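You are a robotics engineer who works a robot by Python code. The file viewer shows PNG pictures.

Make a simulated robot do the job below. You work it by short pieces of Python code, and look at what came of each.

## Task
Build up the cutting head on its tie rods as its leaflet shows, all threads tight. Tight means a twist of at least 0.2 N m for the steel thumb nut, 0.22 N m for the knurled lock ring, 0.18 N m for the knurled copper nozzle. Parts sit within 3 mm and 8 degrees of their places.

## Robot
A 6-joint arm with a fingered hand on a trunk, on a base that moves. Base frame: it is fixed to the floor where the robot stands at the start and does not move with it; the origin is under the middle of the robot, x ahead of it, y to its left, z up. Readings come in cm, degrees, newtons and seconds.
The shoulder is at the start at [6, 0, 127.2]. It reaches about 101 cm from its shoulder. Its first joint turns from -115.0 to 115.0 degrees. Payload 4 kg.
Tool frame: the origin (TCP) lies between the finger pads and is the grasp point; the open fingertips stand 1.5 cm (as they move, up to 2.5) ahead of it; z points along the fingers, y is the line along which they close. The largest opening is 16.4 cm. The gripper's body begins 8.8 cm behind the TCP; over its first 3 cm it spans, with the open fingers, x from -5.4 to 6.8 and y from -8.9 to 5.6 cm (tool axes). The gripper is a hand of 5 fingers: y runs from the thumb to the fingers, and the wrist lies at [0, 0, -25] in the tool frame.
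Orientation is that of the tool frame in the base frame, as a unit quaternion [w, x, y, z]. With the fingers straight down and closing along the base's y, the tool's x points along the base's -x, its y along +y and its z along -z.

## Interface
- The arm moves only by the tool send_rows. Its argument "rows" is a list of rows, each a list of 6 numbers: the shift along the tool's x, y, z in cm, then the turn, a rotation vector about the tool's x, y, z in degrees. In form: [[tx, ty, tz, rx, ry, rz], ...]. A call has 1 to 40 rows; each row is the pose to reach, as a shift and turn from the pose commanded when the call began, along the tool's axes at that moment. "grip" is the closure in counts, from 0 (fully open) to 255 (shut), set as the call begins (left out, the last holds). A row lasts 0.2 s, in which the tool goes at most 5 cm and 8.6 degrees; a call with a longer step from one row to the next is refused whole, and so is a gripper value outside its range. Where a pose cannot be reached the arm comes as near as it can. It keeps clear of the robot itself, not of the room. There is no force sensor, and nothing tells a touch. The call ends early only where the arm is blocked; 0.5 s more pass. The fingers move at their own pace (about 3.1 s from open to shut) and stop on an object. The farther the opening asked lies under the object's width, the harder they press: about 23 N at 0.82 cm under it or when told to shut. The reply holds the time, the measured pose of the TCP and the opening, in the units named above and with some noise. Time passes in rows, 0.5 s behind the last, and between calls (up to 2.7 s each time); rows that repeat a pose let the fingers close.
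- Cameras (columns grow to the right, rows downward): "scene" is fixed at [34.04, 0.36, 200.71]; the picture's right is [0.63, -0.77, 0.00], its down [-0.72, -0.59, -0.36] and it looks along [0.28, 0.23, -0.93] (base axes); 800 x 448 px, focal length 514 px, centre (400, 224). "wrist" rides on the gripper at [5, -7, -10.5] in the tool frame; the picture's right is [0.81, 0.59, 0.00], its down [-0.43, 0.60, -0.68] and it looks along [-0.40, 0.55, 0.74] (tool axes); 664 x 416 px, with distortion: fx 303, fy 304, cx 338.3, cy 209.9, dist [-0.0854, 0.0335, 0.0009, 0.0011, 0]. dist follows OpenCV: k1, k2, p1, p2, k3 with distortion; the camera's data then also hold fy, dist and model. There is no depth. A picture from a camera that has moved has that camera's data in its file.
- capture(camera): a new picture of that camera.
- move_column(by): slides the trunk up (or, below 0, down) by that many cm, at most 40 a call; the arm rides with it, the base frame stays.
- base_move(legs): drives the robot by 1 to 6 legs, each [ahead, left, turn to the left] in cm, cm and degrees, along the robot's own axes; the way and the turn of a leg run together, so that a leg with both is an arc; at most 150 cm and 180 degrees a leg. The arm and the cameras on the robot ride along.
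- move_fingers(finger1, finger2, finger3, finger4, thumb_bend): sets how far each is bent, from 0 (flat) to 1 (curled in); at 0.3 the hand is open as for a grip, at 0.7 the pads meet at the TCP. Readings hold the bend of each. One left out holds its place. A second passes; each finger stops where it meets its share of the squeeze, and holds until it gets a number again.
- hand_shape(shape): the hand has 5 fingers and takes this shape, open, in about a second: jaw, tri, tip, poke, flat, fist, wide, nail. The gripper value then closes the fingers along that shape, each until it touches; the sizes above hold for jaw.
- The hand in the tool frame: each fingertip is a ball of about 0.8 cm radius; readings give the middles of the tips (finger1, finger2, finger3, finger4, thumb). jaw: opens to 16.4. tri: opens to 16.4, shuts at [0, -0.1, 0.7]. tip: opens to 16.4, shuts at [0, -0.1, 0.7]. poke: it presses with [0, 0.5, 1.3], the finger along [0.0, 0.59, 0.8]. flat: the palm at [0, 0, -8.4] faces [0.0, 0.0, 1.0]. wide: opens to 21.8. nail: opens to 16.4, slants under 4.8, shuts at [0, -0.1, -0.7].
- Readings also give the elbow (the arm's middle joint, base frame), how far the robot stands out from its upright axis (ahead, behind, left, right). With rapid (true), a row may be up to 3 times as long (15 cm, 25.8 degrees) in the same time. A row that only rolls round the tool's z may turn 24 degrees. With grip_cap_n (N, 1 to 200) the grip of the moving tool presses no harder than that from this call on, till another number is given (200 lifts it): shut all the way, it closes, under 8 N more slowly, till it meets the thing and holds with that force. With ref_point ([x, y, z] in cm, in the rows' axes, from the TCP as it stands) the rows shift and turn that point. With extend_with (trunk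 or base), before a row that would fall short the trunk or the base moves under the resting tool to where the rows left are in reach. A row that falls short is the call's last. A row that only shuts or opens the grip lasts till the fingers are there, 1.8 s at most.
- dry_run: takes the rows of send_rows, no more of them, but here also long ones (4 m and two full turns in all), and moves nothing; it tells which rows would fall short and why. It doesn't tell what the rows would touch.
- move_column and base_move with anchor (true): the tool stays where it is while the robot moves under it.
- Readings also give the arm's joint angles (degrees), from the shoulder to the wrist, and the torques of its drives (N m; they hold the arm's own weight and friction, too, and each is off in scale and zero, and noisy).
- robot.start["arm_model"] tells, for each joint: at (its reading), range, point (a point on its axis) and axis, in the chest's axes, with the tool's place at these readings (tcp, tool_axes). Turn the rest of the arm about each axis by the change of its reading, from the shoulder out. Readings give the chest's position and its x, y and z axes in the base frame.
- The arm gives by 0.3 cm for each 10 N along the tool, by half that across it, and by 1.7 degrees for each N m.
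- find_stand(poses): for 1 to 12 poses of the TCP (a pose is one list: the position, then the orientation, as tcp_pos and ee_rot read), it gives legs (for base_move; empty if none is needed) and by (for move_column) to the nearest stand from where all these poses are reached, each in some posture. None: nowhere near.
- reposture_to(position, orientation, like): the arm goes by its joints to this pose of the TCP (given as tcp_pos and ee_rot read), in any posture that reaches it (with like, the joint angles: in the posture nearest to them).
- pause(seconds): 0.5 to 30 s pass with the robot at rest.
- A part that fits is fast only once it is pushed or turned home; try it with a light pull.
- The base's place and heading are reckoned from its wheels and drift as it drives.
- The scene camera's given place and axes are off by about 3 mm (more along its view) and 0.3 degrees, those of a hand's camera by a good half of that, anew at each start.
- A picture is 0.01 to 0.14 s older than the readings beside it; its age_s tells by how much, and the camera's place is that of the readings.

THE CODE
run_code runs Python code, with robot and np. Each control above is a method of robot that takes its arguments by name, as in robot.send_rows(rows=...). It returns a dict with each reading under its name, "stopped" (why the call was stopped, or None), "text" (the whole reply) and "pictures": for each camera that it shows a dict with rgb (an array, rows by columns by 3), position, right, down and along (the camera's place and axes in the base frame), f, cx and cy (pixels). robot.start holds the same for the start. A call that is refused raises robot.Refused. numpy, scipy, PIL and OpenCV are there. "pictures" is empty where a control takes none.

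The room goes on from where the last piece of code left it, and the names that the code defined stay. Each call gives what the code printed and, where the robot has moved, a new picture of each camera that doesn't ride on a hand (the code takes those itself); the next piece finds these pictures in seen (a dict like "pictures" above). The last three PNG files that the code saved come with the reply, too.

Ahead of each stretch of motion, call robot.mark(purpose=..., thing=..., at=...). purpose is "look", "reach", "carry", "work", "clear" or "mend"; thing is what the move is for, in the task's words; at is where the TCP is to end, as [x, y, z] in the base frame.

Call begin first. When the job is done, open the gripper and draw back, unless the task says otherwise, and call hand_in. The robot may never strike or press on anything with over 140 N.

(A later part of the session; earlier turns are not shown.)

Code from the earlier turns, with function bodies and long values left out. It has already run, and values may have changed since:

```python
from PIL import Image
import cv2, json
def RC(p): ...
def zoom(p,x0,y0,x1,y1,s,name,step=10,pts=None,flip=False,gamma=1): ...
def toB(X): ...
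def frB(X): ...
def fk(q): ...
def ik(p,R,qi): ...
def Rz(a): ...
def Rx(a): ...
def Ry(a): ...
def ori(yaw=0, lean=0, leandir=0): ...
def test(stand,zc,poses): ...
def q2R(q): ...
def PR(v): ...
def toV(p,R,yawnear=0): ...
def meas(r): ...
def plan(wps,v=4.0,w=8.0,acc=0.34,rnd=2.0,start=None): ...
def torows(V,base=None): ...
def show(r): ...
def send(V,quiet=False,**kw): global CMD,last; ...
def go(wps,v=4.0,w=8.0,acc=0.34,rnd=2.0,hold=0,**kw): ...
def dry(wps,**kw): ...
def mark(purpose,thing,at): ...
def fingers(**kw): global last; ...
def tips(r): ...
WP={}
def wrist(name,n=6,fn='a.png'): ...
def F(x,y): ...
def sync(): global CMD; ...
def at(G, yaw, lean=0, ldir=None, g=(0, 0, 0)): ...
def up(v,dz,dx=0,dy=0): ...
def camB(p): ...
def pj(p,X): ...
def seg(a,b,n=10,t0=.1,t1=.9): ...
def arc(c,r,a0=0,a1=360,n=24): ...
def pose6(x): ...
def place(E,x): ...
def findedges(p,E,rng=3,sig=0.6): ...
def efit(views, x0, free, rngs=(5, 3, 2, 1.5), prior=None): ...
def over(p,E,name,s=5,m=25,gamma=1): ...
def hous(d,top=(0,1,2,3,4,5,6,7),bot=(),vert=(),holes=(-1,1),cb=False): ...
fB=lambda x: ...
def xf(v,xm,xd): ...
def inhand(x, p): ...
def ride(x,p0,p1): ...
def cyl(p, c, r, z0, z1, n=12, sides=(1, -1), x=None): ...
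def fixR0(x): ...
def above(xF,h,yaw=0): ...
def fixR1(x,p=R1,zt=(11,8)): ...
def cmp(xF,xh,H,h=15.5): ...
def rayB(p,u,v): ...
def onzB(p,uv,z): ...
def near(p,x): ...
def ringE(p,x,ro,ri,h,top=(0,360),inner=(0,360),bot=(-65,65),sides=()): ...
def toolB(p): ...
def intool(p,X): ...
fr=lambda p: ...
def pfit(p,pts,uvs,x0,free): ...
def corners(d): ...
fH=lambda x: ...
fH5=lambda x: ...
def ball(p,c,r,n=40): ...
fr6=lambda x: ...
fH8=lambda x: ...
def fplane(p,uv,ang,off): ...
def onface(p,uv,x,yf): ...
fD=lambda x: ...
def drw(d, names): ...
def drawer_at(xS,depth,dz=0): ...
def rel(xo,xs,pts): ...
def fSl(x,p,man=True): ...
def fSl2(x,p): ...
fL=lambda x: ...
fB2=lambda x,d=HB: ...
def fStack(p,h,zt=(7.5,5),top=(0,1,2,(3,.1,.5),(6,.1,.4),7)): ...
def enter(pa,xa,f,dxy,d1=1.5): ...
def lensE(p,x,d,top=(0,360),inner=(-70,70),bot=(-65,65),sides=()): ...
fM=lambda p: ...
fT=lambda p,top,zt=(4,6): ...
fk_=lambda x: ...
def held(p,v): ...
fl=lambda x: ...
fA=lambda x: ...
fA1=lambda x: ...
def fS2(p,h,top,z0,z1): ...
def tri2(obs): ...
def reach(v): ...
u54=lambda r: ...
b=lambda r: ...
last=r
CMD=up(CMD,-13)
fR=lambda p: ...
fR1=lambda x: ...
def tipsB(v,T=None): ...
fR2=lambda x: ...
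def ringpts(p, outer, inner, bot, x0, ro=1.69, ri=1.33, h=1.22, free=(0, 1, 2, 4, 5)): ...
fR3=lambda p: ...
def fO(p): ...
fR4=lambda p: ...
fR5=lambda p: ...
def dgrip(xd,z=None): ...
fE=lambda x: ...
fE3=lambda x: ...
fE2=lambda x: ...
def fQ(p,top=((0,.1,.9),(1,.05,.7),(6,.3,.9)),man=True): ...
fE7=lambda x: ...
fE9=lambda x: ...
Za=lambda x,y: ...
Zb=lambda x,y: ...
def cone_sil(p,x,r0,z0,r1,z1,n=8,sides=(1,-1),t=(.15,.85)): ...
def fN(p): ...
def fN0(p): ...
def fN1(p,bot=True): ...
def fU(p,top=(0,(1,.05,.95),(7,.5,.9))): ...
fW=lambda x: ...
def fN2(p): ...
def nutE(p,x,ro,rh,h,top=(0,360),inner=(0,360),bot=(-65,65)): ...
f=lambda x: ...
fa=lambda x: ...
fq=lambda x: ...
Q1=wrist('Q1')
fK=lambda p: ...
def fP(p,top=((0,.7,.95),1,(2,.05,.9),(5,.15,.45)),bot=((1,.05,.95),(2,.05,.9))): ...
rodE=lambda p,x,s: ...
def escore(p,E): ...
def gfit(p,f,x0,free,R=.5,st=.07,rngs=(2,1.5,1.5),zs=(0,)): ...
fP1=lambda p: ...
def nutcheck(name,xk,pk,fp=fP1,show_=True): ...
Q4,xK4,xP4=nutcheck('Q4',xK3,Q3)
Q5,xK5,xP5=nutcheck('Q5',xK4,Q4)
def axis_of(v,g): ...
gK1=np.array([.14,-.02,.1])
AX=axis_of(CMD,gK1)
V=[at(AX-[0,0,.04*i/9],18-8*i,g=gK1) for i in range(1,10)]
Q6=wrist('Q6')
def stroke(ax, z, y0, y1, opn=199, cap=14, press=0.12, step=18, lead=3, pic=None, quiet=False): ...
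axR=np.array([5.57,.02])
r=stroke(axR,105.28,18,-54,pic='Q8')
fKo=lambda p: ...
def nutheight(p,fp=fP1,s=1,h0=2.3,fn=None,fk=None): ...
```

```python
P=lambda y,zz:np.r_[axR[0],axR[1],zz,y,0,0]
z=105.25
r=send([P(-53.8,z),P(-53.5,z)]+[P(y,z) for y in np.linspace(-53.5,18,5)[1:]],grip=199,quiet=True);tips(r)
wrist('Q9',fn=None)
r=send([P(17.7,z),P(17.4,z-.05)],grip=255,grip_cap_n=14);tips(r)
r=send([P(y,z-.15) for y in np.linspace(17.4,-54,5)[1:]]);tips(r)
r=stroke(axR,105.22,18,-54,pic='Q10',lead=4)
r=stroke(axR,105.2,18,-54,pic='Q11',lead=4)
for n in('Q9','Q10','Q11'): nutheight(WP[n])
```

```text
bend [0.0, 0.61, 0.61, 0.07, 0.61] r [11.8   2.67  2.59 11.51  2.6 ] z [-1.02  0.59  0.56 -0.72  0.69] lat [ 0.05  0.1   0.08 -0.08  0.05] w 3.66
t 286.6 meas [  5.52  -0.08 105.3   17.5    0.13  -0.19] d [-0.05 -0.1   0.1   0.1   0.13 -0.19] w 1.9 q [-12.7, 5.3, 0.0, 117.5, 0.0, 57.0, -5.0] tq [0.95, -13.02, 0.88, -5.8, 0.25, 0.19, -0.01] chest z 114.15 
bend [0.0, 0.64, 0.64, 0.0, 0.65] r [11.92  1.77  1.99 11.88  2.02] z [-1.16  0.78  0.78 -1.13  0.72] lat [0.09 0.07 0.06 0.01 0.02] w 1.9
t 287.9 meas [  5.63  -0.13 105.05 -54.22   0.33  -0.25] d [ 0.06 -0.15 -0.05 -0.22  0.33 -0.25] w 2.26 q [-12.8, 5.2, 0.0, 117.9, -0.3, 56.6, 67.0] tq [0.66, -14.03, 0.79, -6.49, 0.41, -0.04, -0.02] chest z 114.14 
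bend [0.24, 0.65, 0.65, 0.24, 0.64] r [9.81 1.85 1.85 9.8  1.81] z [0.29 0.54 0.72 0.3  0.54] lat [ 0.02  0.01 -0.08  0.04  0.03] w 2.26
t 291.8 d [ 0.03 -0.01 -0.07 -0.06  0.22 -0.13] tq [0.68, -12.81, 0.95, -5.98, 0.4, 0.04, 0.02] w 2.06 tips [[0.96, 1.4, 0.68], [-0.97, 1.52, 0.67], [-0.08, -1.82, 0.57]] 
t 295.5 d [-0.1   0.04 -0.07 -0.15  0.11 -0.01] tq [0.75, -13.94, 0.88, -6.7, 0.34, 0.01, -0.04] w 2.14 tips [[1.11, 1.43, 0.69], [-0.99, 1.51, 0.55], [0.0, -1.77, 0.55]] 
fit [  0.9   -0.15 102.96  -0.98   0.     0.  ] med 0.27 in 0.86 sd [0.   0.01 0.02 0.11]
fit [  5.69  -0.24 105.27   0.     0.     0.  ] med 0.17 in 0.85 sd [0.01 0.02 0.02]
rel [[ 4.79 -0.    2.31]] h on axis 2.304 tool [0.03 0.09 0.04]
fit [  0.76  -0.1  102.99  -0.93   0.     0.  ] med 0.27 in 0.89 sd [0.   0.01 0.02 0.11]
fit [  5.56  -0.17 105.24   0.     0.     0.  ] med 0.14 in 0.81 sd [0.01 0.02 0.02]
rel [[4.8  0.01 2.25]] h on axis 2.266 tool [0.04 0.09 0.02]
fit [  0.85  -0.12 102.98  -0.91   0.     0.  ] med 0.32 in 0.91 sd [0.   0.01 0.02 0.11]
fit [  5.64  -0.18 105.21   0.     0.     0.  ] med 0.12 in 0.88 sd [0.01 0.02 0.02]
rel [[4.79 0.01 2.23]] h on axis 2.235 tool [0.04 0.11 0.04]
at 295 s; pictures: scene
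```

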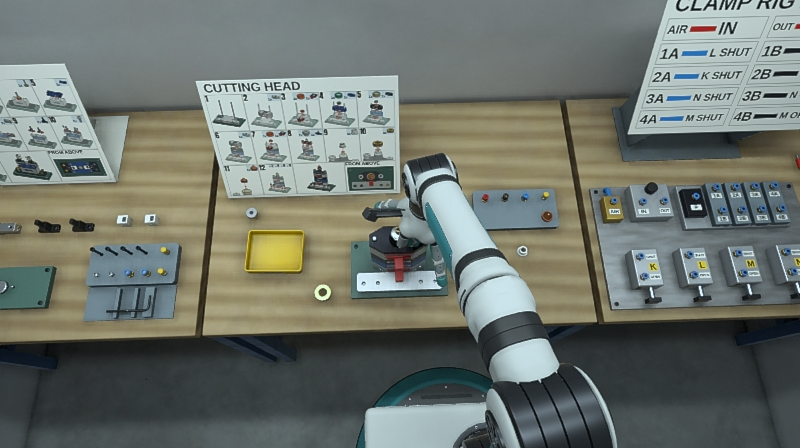

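```python
z=105.17
for i in range(8):
    r=stroke(axR,z,18,-54,pic='Qs',lead=3,press=.06,step=22)
    h=nutheight(WP['Qs'],h0=2.2-.034*i)
    z-=.034
    if r['stopped'] or abs(r['joint torques'][6])>.12: break
```

```text
t 299.1 d [-0.1   0.06 -0.1  -0.38  0.11 -0.01] tq [0.54, -14.33, 0.92, -6.31, 0.48, 0.84, -0.07] w 2.14 tips [[1.11, 1.4, 0.66], [-1.02, 1.55, 0.59], [0.1, -1.82, 0.58]] 
fit [  0.84  -0.12 102.97  -0.85   0.     0.  ] med 0.28 in 0.9 sd [0.   0.01 0.02 0.11]
fit [  5.63  -0.19 105.19   0.     0.     0.  ] med 0.16 in 0.8 sd [0.01 0.02 0.02]
rel [[ 4.79 -0.    2.23]] h on axis 2.219 tool [0.03 0.1  0.02]
t 302.6 d [ 0.06 -0.18 -0.05 -0.47  0.    0.  ] tq [0.84, -14.63, 0.79, -7.54, 0.33, -0.92, -0.05] w 2.11 tips [[1.1, 1.57, 0.61], [-1.09, 1.38, 0.71], [-0.03, -1.74, 0.59]] 
fit [  0.61  -0.06 103.04  -0.92   0.     0.  ] med 0.23 in 0.92 sd [0.   0.01 0.02 0.1 ]
fit [  5.4   -0.14 105.25   0.     0.     0.  ] med 0.16 in 0.88 sd [0.01 0.02 0.02]
rel [[ 4.79 -0.01  2.21]] h on axis 2.196 tool [0.03 0.06 0.04]
t 306.2 d [-0.08 -0.16 -0.12 -0.22  0.12  0.11] tq [1.52, -14.35, 0.83, -6.51, 0.18, 0.21, 0.0] w 1.97 tips [[1.1, 1.41, 0.64], [-1.12, 1.51, 0.67], [0.01, -1.66, 0.64]] 
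fit [  0.84  -0.07 103.01  -0.94   0.     0.  ] med 0.25 in 0.92 sd [0.   0.01 0.02 0.1 ]
fit [  5.63  -0.17 105.2    0.     0.     0.  ] med 0.16 in 0.89 sd [0.01 0.02 0.02]
rel [[ 4.79 -0.02  2.2 ]] h on axis 2.173 tool [0.09 0.03 0.06]
t 309.9 d [-0.02 -0.11 -0.11  0.1   0.22 -0.13] tq [0.75, -14.71, 0.86, -6.87, 0.22, -0.05, 0.0] w 2.03 tips [[1.1, 1.38, 0.59], [-1.05, 1.49, 0.71], [0.0, -1.8, 0.6]] 
fit [  0.71  -0.16 103.06  -0.92   0.     0.  ] med 0.26 in 0.94 sd [0.   0.01 0.02 0.11]
fit [  5.52  -0.21 105.19   0.     0.     0.  ] med 0.15 in 0.86 sd [0.01 0.02 0.02]
rel [[4.8  0.03 2.13]] h on axis 2.164 tool [ 0.    0.11 -0.04]
t 313.5 d [ 0.02 -0.21 -0.13 -0.38  0.02  0.34] tq [0.98, -14.42, 0.89, -6.74, 0.48, -0.18, 0.0] w 2.18 tips [[0.96, 1.45, 0.58], [-0.99, 1.56, 0.6], [-0.03, -1.8, 0.53]] 
fit [  0.76  -0.05 102.93  -0.95   0.     0.  ] med 0.29 in 0.86 sd [0.   0.01 0.01 0.11]
fit [  5.56  -0.12 105.06   0.     0.     0.  ] med 0.12 in 0.89 sd [0.01 0.02 0.02]
rel [[4.8  0.01 2.14]] h on axis 2.149 tool [0.04 0.14 0.  ]
t 317.7 d [ 0.04  0.04 -0.06  0.1   0.    0.  ] tq [0.78, -15.49, 0.66, -6.38, 0.47, 0.39, 0.01] w 2.21 tips [[1.09, 1.38, 0.7], [-1.02, 1.49, 0.53], [-0.02, -1.83, 0.62]] 
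fit [  0.79  -0.06 102.93  -0.99   0.     0.  ] med 0.3 in 0.9 sd [0.   0.01 0.02 0.1 ]
fit [  5.6   -0.13 105.05   0.     0.     0.  ] med 0.14 in 0.89 sd [0.01 0.02 0.02]
rel [[4.81 0.01 2.12]] h on axis 2.142 tool [-0.03  0.08 -0.01]
t 322.7 d [ 0.04 -0.07 -0.05  0.26  0.24  0.22] tq [0.71, -15.55, 0.65, -6.53, 0.59, 0.42, -0.01] w 2.3 tips [[1.15, 1.35, 0.54], [-0.96, 1.46, 0.7], [0.02, -1.84, 0.59]] 
fit [  0.79  -0.16 103.03  -1.     0.     0.  ] med 0.29 in 0.91 sd [0.   0.01 0.02 0.11]
fit [  5.59  -0.23 105.12   0.     0.     0.  ] med 0.14 in 0.82 sd [0.01 0.02 0.02]
rel [[4.8  0.02 2.09]] h on axis 2.112 tool [ 0.03  0.08 -0.  ]
t 326.9 d [ 0.04 -0.11 -0.07 -0.15  0.23 -0.01] tq [1.42, -13.5, 0.73, -7.03, 0.44, -0.08, -0.03] w 2.08 tips [[1.01, 1.49, 0.6], [-1.02, 1.49, 0.61], [0.01, -1.78, 0.55]] 
fit [  0.81  -0.16 102.92  -0.99   0.     0.  ] med 0.23 in 0.94 sd [0.   0.01 0.01 0.1 ]
fit [  5.6   -0.24 105.     0.     0.     0.  ] med 0.14 in 0.89 sd [0.01 0.02 0.02]
rel [[4.8  0.01 2.09]] h on axis 2.093 tool [0.03 0.12 0.01]
at 327 s; pictures: scene
```

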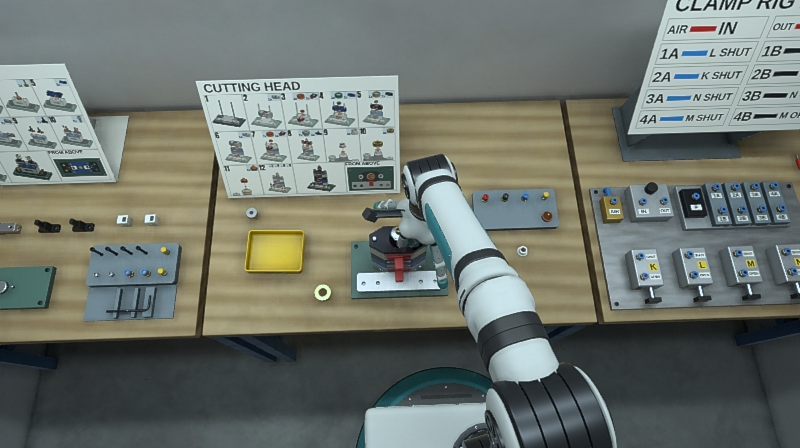

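```python
import io,contextlib
def quietly(f,*a,**k):
    b_=io.StringIO()
    with contextlib.redirect_stdout(b_): o=f(*a,**k)
    print(b_.getvalue().strip().split('\n')[-1]);return o
z=104.96
for i in range(8):
    r=stroke(axR,z,18,-54,pic='Qs',lead=4,press=.03,step=18)
    h=quietly(nutheight,WP['Qs'],h0=2.07-.025*i)
    z-=.025
    if r['stopped'] or abs(r['joint torques'][6])>.12: break
```

```text
t 330.7 d [ 0.04 -0.04  0.03 -0.15  0.    0.  ] tq [0.65, -14.85, 0.59, -7.58, 0.46, -0.17, 0.0] w 2.28 tips [[1.02, 1.43, 0.63], [-0.99, 1.51, 0.73], [-0.04, -1.81, 0.58]] 
rel [[ 4.8  -0.    2.08]] h on axis 2.078 tool [ 0.01  0.09 -0.03]
t 334.5 d [ 0.04 -0.07  0.02 -0.15 -0.01 -0.11] tq [1.96, -15.75, 0.73, -8.06, -0.49, -0.57, -0.07] w 2.16 tips [[1.14, 1.54, 0.55], [-1.1, 1.47, 0.62], [0.03, -1.75, 0.66]] 
rel [[ 4.8  -0.01  2.07]] h on axis 2.064 tool [0.06 0.08 0.07]
t 338.5 d [ 0.11 -0.04 -0.03 -0.31  0.12  0.11] tq [1.46, -14.62, 0.8, -6.41, 0.01, 0.0, -0.02] w 2.21 tips [[1.04, 1.41, 0.62], [-1.11, 1.51, 0.61], [0.03, -1.83, 0.56]] 
rel [[ 4.8  -0.    2.04]] h on axis 2.044 tool [ 0.01  0.03 -0.02]
t 342.4 d [ 0.01 -0.14  0.01 -0.06  0.11 -0.01] tq [0.65, -14.01, 0.68, -6.69, 0.32, -0.11, -0.01] w 1.97 tips [[1.07, 1.48, 0.61], [-1.02, 1.62, 0.62], [0.03, -1.67, 0.74]] 
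rel [[4.8  0.02 1.98]] h on axis 2.004 tool [0.04 0.13 0.02]
t 346.8 d [ 0.02  0.03  0.05  0.1   0.22 -0.13] tq [0.93, -16.51, 0.76, -8.16, 0.35, -0.17, -0.04] w 2.16 tips [[1.08, 1.45, 0.61], [-0.97, 1.42, 0.65], [0.05, -1.82, 0.61]] 
rel [[ 4.79 -0.01  2.  ]] h on axis 1.985 tool [-0.01  0.15  0.04]
t 351.0 d [-0.08 -0.17 -0.02 -0.15 -0.01 -0.11] tq [1.09, -14.68, 0.79, -7.48, 0.26, -0.23, -0.02] w 2.12 tips [[1.05, 1.53, 0.55], [-1.06, 1.56, 0.76], [0.0, -1.66, 0.54]] 
rel [[4.79 0.   1.94]] h on axis 1.939 tool [0.02 0.1  0.05]
t 354.7 d [-0.05 -0.1  -0.06 -0.15  0.33 -0.25] tq [1.02, -13.87, 0.78, -6.61, 0.29, -0.07, -0.06] w 2.27 tips [[1.13, 1.54, 0.58], [-1.1, 1.61, 0.6], [-0.06, -1.68, 0.63]] 
rel [[4.8  0.03 1.91]] h on axis 1.936 tool [-0.03  0.16  0.02]
t 358.4 d [ 0.01  0.07  0.05  0.1   0.11 -0.12] tq [0.93, -15.16, 0.72, -7.39, 0.47, -0.02, 0.08] w 2.21 tips [[1.07, 1.39, 0.71], [-0.92, 1.39, 0.53], [0.03, -1.82, 0.57]] 
rel [[ 4.8  -0.    1.92]] h on axis 1.917 tool [0.05 0.08 0.05]
at 358 s; pictures: scene
```

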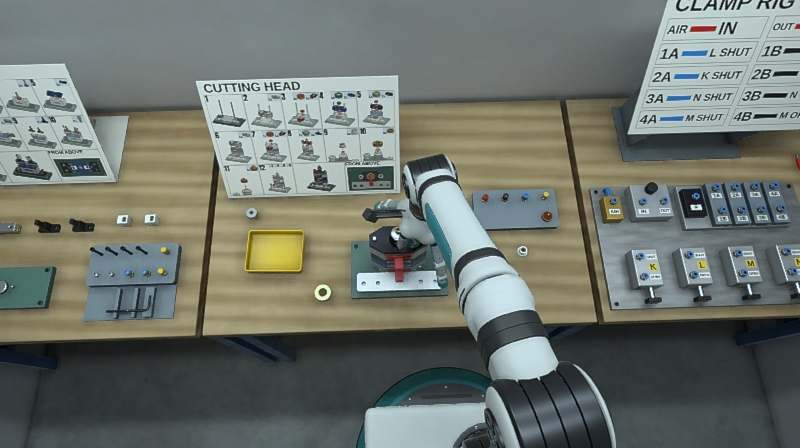

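```python
r=stroke(axR,104.78,18,-54,pic='Qs',lead=4,press=.0,step=12,cap=22)
h=quietly(nutheight,WP['Qs'],h0=1.9);tips(r)
Q12=wrist('Q12',fn='a.png')
```

```text
t 362.5 d [-0.09 -0.04 -0.08  0.1   0.    0.  ] tq [0.92, -14.61, 0.84, -6.76, 0.26, 0.09, -0.06] w 2.07 tips [[1.06, 1.28, 0.45], [-0.83, 1.33, 0.56], [-0.02, -1.39, 0.48]] 
rel [[4.79 0.01 1.88]] h on axis 1.882 tool [0.05 0.1  0.04]
bend [0.26, 0.67, 0.67, 0.25, 0.65] r [9.46 1.66 1.56 9.51 1.39] z [0.48 0.45 0.56 0.45 0.48] lat [0.13 0.1  0.11 0.02 0.02] w 2.07
at 363 s; pictures: scene, a.png
```

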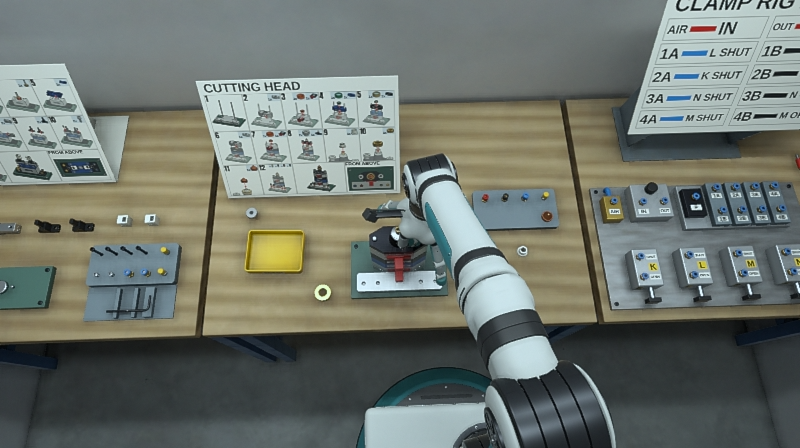

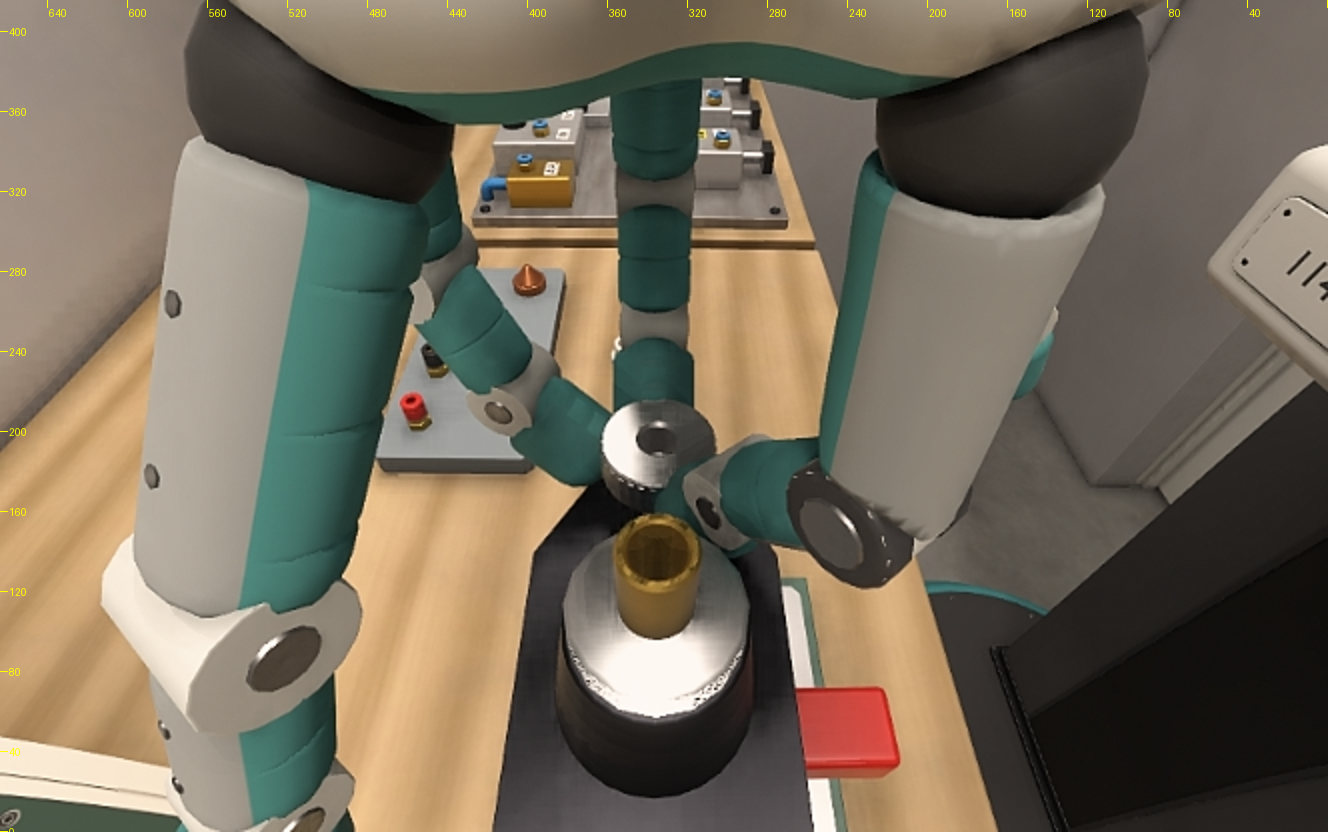

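```python
def stroke(ax,z,y0,y1,opn=199,cap=14,press=.0,step=18,lead=4,olead=2,pic=None,dz=0):
    P=lambda y,zz:np.r_[ax[0],ax[1],zz,y,0,0]
    s=np.sign(y0-CMD[3]);yc=CMD[3]
    V=[P(yc+.25*s*(i+1),z) for i in range(olead)];n=int(np.ceil(abs(y0-yc)/23.))
    V+=[P(y,z) for y in np.linspace(V[-1][3],y0,n+1)[1:]]
    r=send(V,grip=opn,quiet=True)
    if r['stopped']: return r
    if pic: wrist(pic,fn=None)
    s=np.sign(y1-y0)
    V=[P(y0+s*.25*(i+1),z-(press if i==lead-1 else 0)) for i in range(lead)];n=int(np.ceil(abs(y1-y0)/step))
    V+=[P(y,z-press) for y in np.linspace(V[-1][3],y1,n+1)[1:]]
    r=send(V,grip=255,grip_cap_n=cap,quiet=True)
    T=np.array(r['fingertips']);m=toV(*meas(r),CMD[3])
    print('t',r['clock'],'d',(m-CMD).round(2),'tq',r['joint torques'],'w',r['grip_width'],end=' ');tips(r)
    if r['stopped']: print(r['stopped'])
    return r
z=104.76
for i in range(4):
    r=stroke(axR,z,18,-54,pic='Qs',lead=4,olead=3,step=15,cap=18)
    h=quietly(nutheight,WP['Qs'],h0=1.86-.025*i)
    z-=.02
    if r['stopped'] or abs(r['joint torques'][6]+.03)>.14: break
```

```text
t 366.8 d [ 0.08 -0.11  0.06  0.1   0.    0.  ] tq [1.35, -14.06, 0.79, -7.27, 0.16, -0.57, 0.01] w 2.0 bend [0.23, 0.68, 0.68, 0.18, 0.65] r [ 9.91  1.45  1.46 10.32  1.44] z [0.41 0.48 0.47 0.1  0.45] lat [ 0.07 -0.01  0.11  0.02  0.07] w 2.0
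rel [[4.79 0.   1.86]] h on axis 1.862 tool [0.02 0.1  0.03]
t 370.9 d [-0.14  0.18  0.03 -0.15  0.46 -0.02] tq [2.01, -14.68, 0.87, -5.05, -0.41, 1.08, 0.06] w 2.06 bend [0.23, 0.69, 0.67, 0.17, 0.65] r [ 9.83  1.21  1.56 10.5   1.45] z [0.25 0.42 0.49 0.06 0.41] lat [-0.06  0.41  0.39 -0.03  0.02] w 2.06
rel [[4.78 0.01 1.81]] h on axis 1.824 tool [0.08 0.11 0.03]
t 375.1 d [-0.19  0.17  0.08  0.17  0.35  0.1 ] tq [3.44, -15.07, 0.81, -5.44, -0.94, 1.13, 0.16] w 2.24 bend [0.24, 0.68, 0.66, 0.17, 0.65] r [ 9.63  1.4   1.73 10.35  1.76] z [ 0.38  0.36  0.57 -0.07  0.58] lat [ 0.02  0.28  0.59  0.05 -0.02] w 2.24
rel [[ 4.8  -0.01  1.86]] h on axis 1.845 tool [0.03 0.12 0.05]
at 375 s; pictures: scene
```

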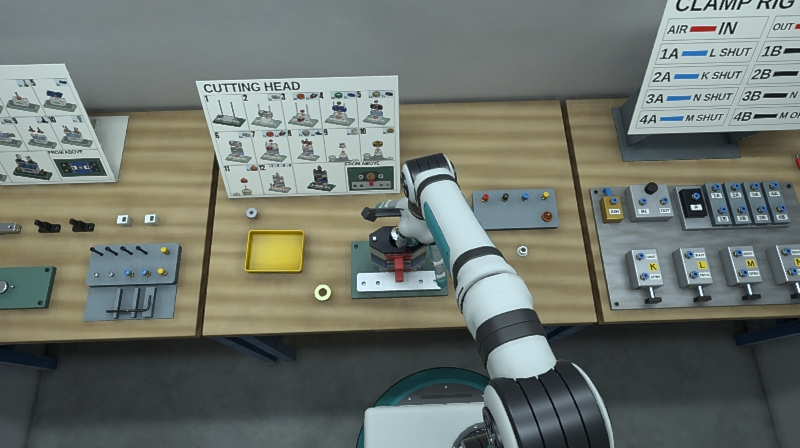

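```python
z=104.74
P=lambda y,zz:np.r_[axR[0],axR[1],zz,y,0,0]
r=send([P(-53.7,z),P(-53.4,z),P(-53,z)]+[P(y,z) for y in np.linspace(-53,18,5)[1:]],grip=199,quiet=True)
r=send([P(18-.1*i,z) for i in range(1,6)],grip=255,grip_cap_n=200);tips(r)
for y1 in (-6,-30):
    r=send([P(y,z) for y in np.linspace(CMD[3],y1,4)[1:]]);tips(r)
```

```text
t 378.5 meas [  5.53  -0.16 104.73  17.39   0.     0.  ] d [-0.04 -0.18 -0.01 -0.11  0.    0.  ] w 2.13 q [-12.7, 5.7, 0.0, 117.9, 0.1, 56.3, -5.0] tq [1.68, -14.61, 0.82, -7.37, -0.2, -0.62, -0.09] chest z 114.26 
bend [0.12, 0.66, 0.65, 0.13, 0.65] r [11.12  1.75  1.89 11.06  1.7 ] z [-0.36  0.59  0.64 -0.4   0.62] lat [-0.03  0.04  0.   -0.01  0.01] w 2.13
t 380.2 meas [  5.51  -0.12 104.76  -5.4   -0.11  -0.04] d [-0.06 -0.14  0.02  0.6  -0.11 -0.04] w 2.13 q [-12.6, 5.8, 0.0, 117.7, 0.1, 56.5, 17.8] tq [3.05, -15.58, 0.64, -8.01, -0.64, -0.45, 0.11] chest z 114.26 
bend [0.26, 0.66, 0.65, 0.27, 0.65] r [9.34 1.63 1.92 9.3  1.7 ] z [0.52 0.58 0.62 0.49 0.62] lat [ 0.01  0.13  0.36 -0.01  0.01] w 2.13
t 381.3 meas [  5.24  -0.12 104.95 -29.95   0.45   0.07] d [-0.33 -0.14  0.21  0.05  0.45  0.07] w 2.02 q [-12.7, 5.4, 0.0, 117.9, 0.1, 56.2, 42.3] tq [3.77, -14.16, 0.69, -6.92, -1.81, 0.08, 0.09] chest z 114.27 
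bend [0.27, 0.68, 0.69, 0.27, 0.66] r [9.36 1.46 1.24 9.3  1.29] z [0.46 0.36 0.28 0.49 0.37] lat [ 0.05 -0.08 -1.18 -0.01  0.03] w 2.02
at 381 s; pictures: scene
```

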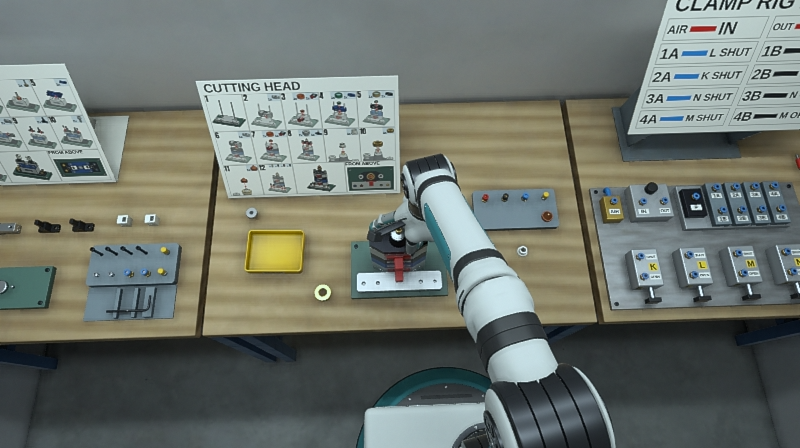

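```python
Q13=wrist('Q13')
zoom(Q13,270,120,410,260,7,'b.png',flip=True,gamma=.7)
print(last['text'])
```

```text
clock: 381.3
tcp_pos: [63.48, 18.32, 104.95]
ee_rot: [0.0, 0.633, 0.774, 0.004]
grip_width: 2.02
shape: tri
bend: [0.27, 0.68, 0.69, 0.27, 0.66]
fingertips: [[8.89, -2.94, 0.46], [0.79, 1.23, 0.36], [-1.68, 0.31, 0.28], [-8.84, -2.88, 0.49], [-0.03, -1.29, 0.37]]
joint angles: [-12.7, 5.4, 0.0, 117.9, 0.1, 56.2, 42.3]
joint torques: [3.77, -14.16, 0.69, -6.92, -1.81, 0.08, 0.09]
elbow: [42.12, -11.07, 148.96]
joints allow a turn about the tool's z of: [130.0, -210.0]
trunk travel left (down, up): [-67.0, 32.0]
robot x, y, heading: [33.59, -20.78, 41.4]
stands out: [54.5, 33.4, 30.8, 30.8]
chest position: [33.56, -20.7, 114.27]
chest axes: [[0.7527, 0.6583, -0.0008], [-0.6583, 0.7527, -0.002], [-0.0007, 0.002, 1.0]]
at 381 s; pictures: a.png, b.png
```

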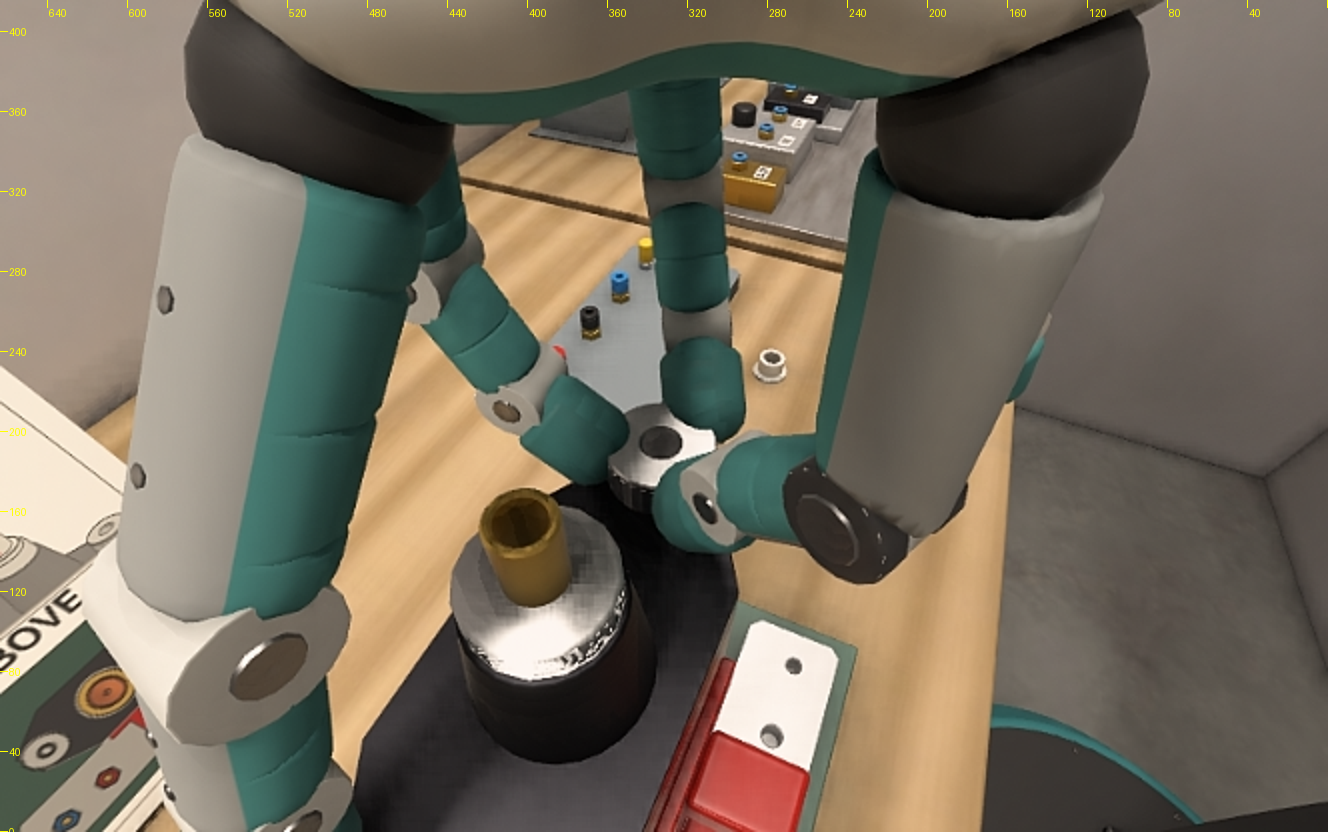

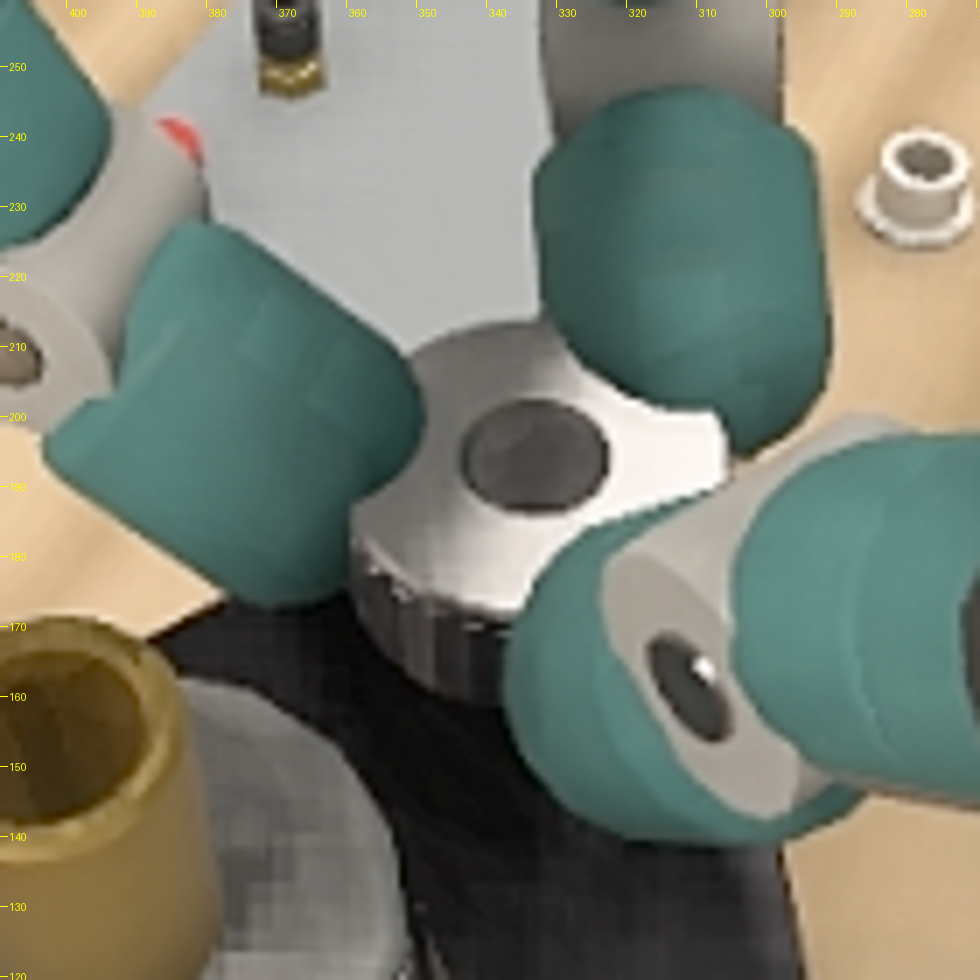

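```python
def tipE(p,idx=(1,2,4),r=.8):
    t,R=toolB(p);T=np.array(p['r']['fingertips']);E=[]
    for i in idx:
        c_=t+R@T[i];E+=[ball(p,c_,r,30),np.r_[c_,1,0,0][None]]
    return np.concatenate(E)
zoom(Q1,270,120,410,260,7,'a.png',flip=True,gamma=.7,pts=pj(Q1,tipE(Q1)[:,:3]))
zoom(Q13,270,120,410,260,7,'b.png',flip=True,gamma=.7,pts=pj(Q13,tipE(Q13)[:,:3]))
zoom(Q12,270,120,410,260,7,'c.png',flip=True,gamma=.7,pts=pj(Q12,tipE(Q12)[:,:3]))
for p in (Q1,Q6,Q12,Q13):
    f=lambda x:ringE(p,x,1.26,.5,1.12,top=(-40,-5),bot=(-45,-5))
    x=gfit(p,f,held(p,[0,.1,.1]),[0,1,2],R=.35);print(intool(p,x[:3]).round(2))
```

```text
fit [20.47  1.01 86.89  0.    0.    0.  ] med 0.13 in 0.99 sd [0.   0.02 0.03]
[ 0.18 -0.03  0.11]
fit [  5.39  -0.14 105.33   0.     0.     0.  ] med 0.13 in 0.89 sd [0.03 0.   0.04]
[ 0.16 -0.02  0.04]
fit [  5.58  -0.18 104.81   0.     0.     0.  ] med 0.13 in 0.89 sd [0.04 0.01 0.05]
[ 0.02  0.11 -0.08]
fit [  5.49  -0.11 104.67   0.     0.     0.  ] med 0.1 in 0.9 sd [0.02 0.01 0.03]
[-0.12  0.21  0.24]
at 381 s; pictures: a.png, b.png, c.png
```

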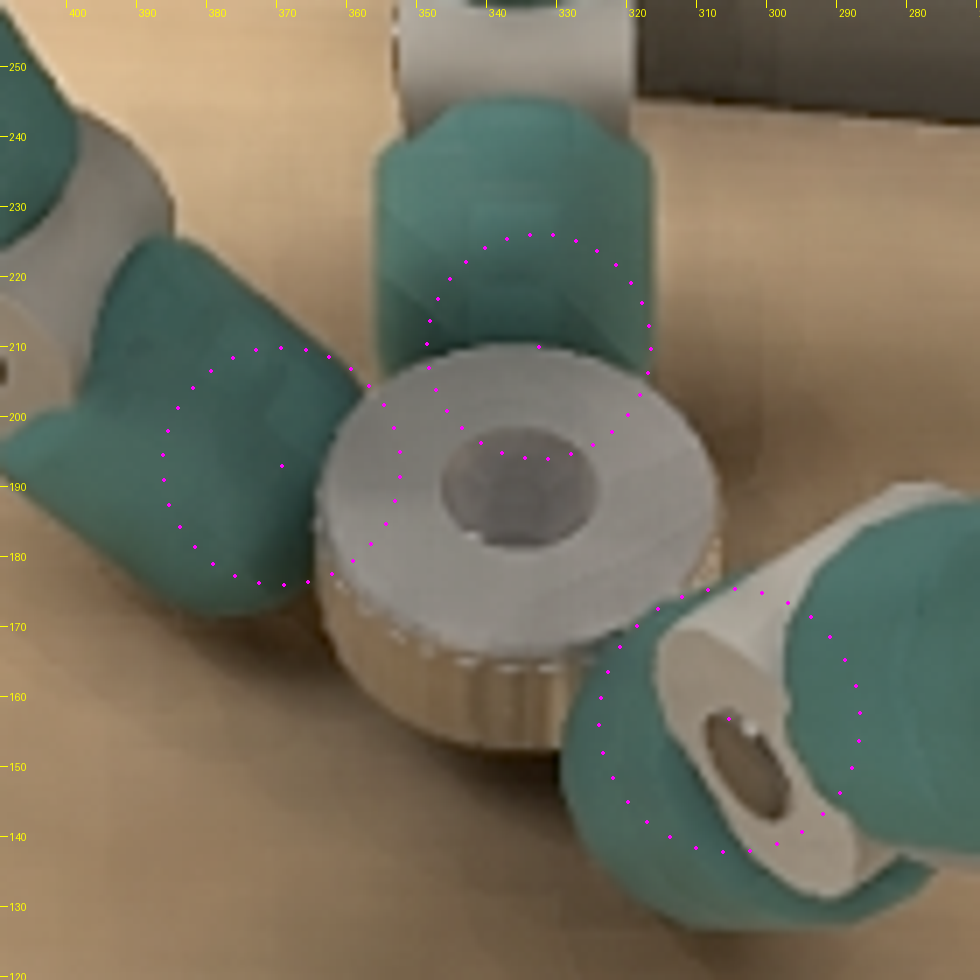

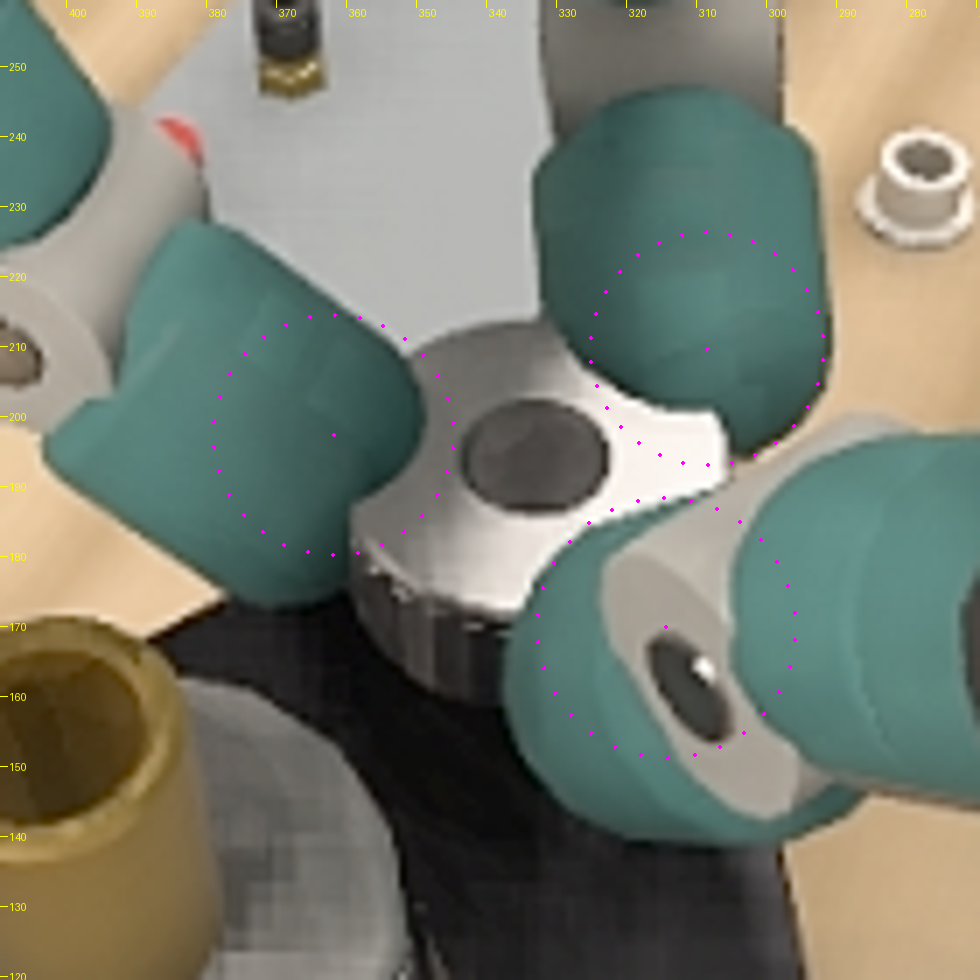

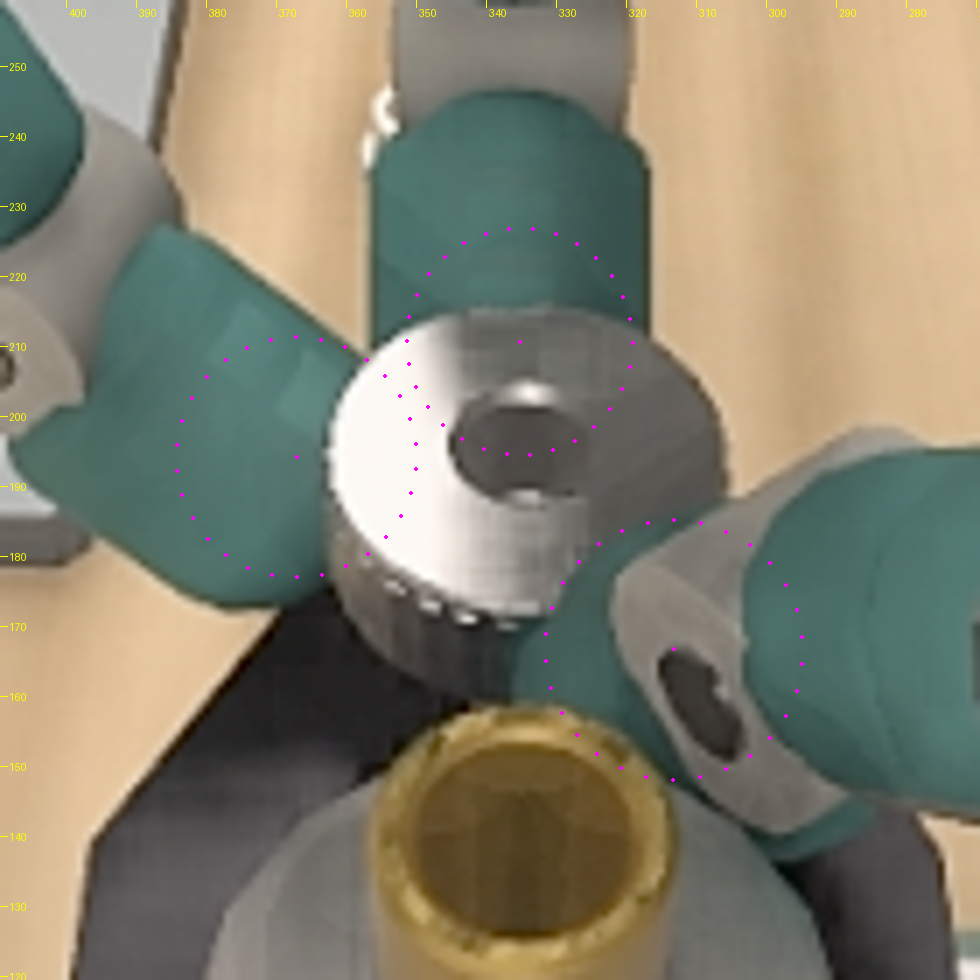

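```python
Qprev=WP['Qs']
z=104.55
r=send([P(-29.7,104.74),P(-29.4,104.74),P(-29,104.74),P(-6,104.7),P(17,104.6),P(18,z)],grip=199);tips(r)
Q14=wrist('Q14',fn=None)
xk14,xq14=nutheight(Q14,h0=1.84);xkp,xqp=nutheight(Qprev,h0=1.84)
def knurl(p,x,R=1.31,z0=-.3,z1=-.9,a0=-75,a1=40):
    a=near(p,x);A=np.arange(a0,a1,.25)+round(a);Z=np.linspace(z0,z1,30)
    G=np.stack(np.meshgrid(A,Z),-1).reshape(-1,2);X=np.c_[x[0]+R*np.cos(np.radians(G[:,0])),x[1]+R*np.sin(np.radians(G[:,0])),x[2]+G[:,1]]
    u=pj(p,X).astype(np.float32).reshape(len(Z),-1,2);return cv2.remap(p['rgb'],u[...,0],u[...,1],cv2.INTER_CUBIC),A
ims=[knurl(p,x)[0] for p,x in((Qprev,xkp),(Q14,xk14))]
im=np.concatenate(ims);im=(255*(im/255.)**.6).astype(np.uint8)
Image.fromarray(im).resize((im.shape[1]*2,im.shape[0]*4)).save('a.png')
zoom(Qprev,295,145,375,225,9,'b.png',flip=True,gamma=.7);zoom(Q14,295,145,375,225,9,'c.png',flip=True,gamma=.7)
```

```text
t 383.7 meas [  5.6   -0.1  104.61  17.86   0.03   0.16] d [ 0.03 -0.12  0.06 -0.14  0.03  0.16] w 3.6 q [-12.6, 5.8, 0.0, 117.9, 0.4, 56.1, -5.8] tq [1.04, -13.58, 0.72, -6.59, 0.0, -0.08, 0.02] chest z 114.28 
bend [0.0, 0.61, 0.61, 0.0, 0.61] r [11.81  2.66  2.64 11.9   2.67] z [-1.05  0.58  0.61 -1.09  0.78] lat [ 0.03 -0.04 -0.09  0.01 -0.07] w 3.6
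fit [  0.75   0.03 102.95  -0.9    0.     0.  ] med 0.22 in 0.93 sd [0.   0.01 0.01 0.11]
fit [  5.54  -0.07 104.82   0.     0.     0.  ] med 0.15 in 0.92 sd [0.01 0.02 0.02]
rel [[ 4.79 -0.02  1.86]] h on axis 1.839 tool [-0.01  0.1  -0.11]
fit [  0.76  -0.07 102.92  -0.84   0.     0.  ] med 0.26 in 0.92 sd [0.   0.01 0.01 0.1 ]
fit [  5.56  -0.15 104.78   0.     0.     0.  ] med 0.14 in 0.89 sd [0.01 0.02 0.02]
rel [[ 4.8  -0.01  1.86]] h on axis 1.845 tool [0.03 0.12 0.05]
at 384 s; pictures: scene, a.png, b.png, c.png
```

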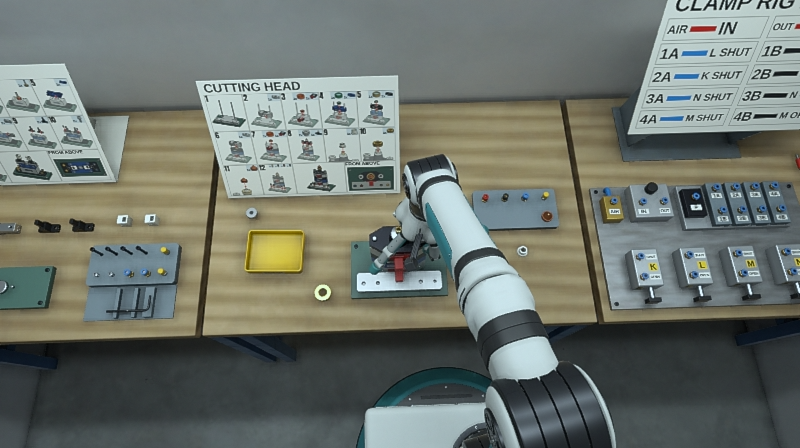

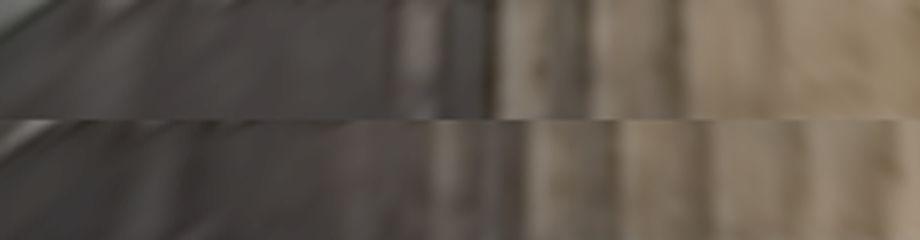

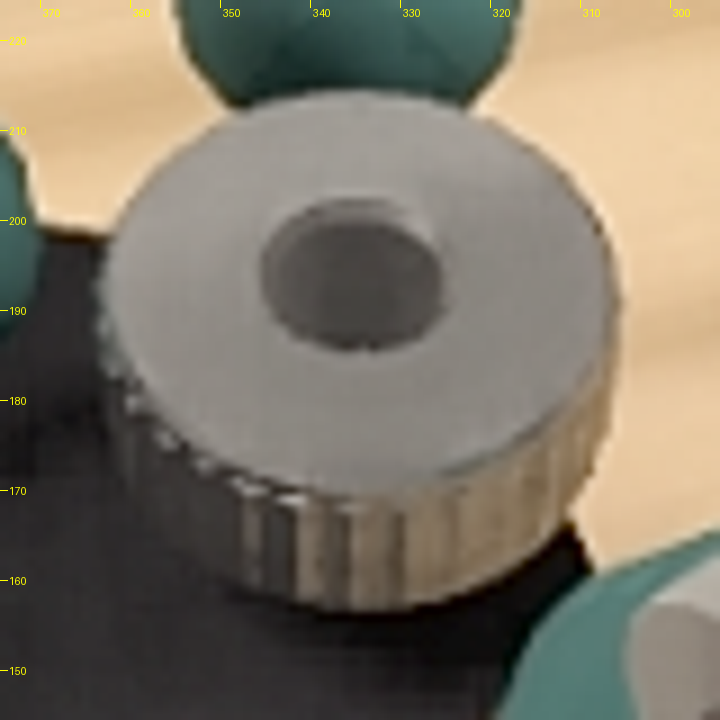

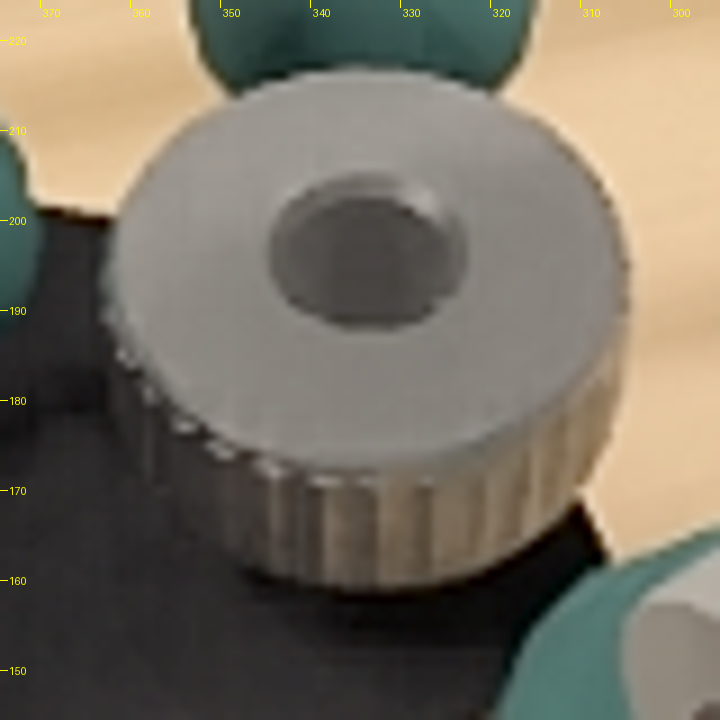

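```python
r=send([P(18-.1*i,z) for i in range(1,6)],grip=255,grip_cap_n=200);tips(r)
r=send([P(y,z) for y in (-2,-22)]);tips(r)
r=robot.pause(seconds=.5);last=r;show(r);tips(r)
Q15=wrist('Q15',fn=None);zoom(Q15,270,120,410,260,7,'b.png',flip=True,gamma=.7)
```

```text
t 385.2 meas [  5.43  -0.07 104.62  17.5   -0.13   0.19] d [-0.14 -0.09  0.07 -0.   -0.13  0.19] w 2.16 q [-12.5, 5.8, 0.0, 118.0, 0.3, 56.2, -5.3] tq [1.26, -13.74, 0.71, -7.44, -0.12, -0.43, 0.02] chest z 114.28 
bend [0.12, 0.65, 0.65, 0.12, 0.65] r [11.26  1.79  1.93 11.22  1.64] z [-0.61  0.63  0.57 -0.52  0.64] lat [ 0.03  0.1   0.18 -0.01  0.02] w 2.16
t 386.1 meas [  5.33  -0.06 104.53 -21.77   0.03   0.36] d [-0.24 -0.08 -0.02  0.23  0.03  0.36] w 2.04 q [-12.6, 5.9, 0.0, 117.9, 0.7, 56.0, 33.7] tq [4.41, -15.48, 0.83, -6.53, -1.75, 0.13, 0.0] chest z 114.27 
bend [0.24, 0.69, 0.66, 0.26, 0.66] r [9.7  1.36 1.68 9.42 1.58] z [0.31 0.4  0.45 0.45 0.47] lat [-0.04  0.49  0.28  0.    0.03] w 2.04
t 386.6 meas [  5.31  -0.03 104.53 -21.7    0.12   0.5 ] d [-0.26 -0.05 -0.02  0.3   0.12  0.5 ] w 2.03 q [-12.5, 5.9, 0.0, 117.9, 0.8, 55.9, 33.5] tq [4.7, -15.04, 0.69, -6.42, -2.16, 0.46, 0.03] chest z 114.27 
bend [0.25, 0.69, 0.66, 0.27, 0.66] r [9.66 1.29 1.68 9.38 1.58] z [0.31 0.4  0.45 0.5  0.47] lat [-0.08  0.53  0.28  0.03  0.03] w 2.03
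at 387 s; pictures: scene, b.png
```

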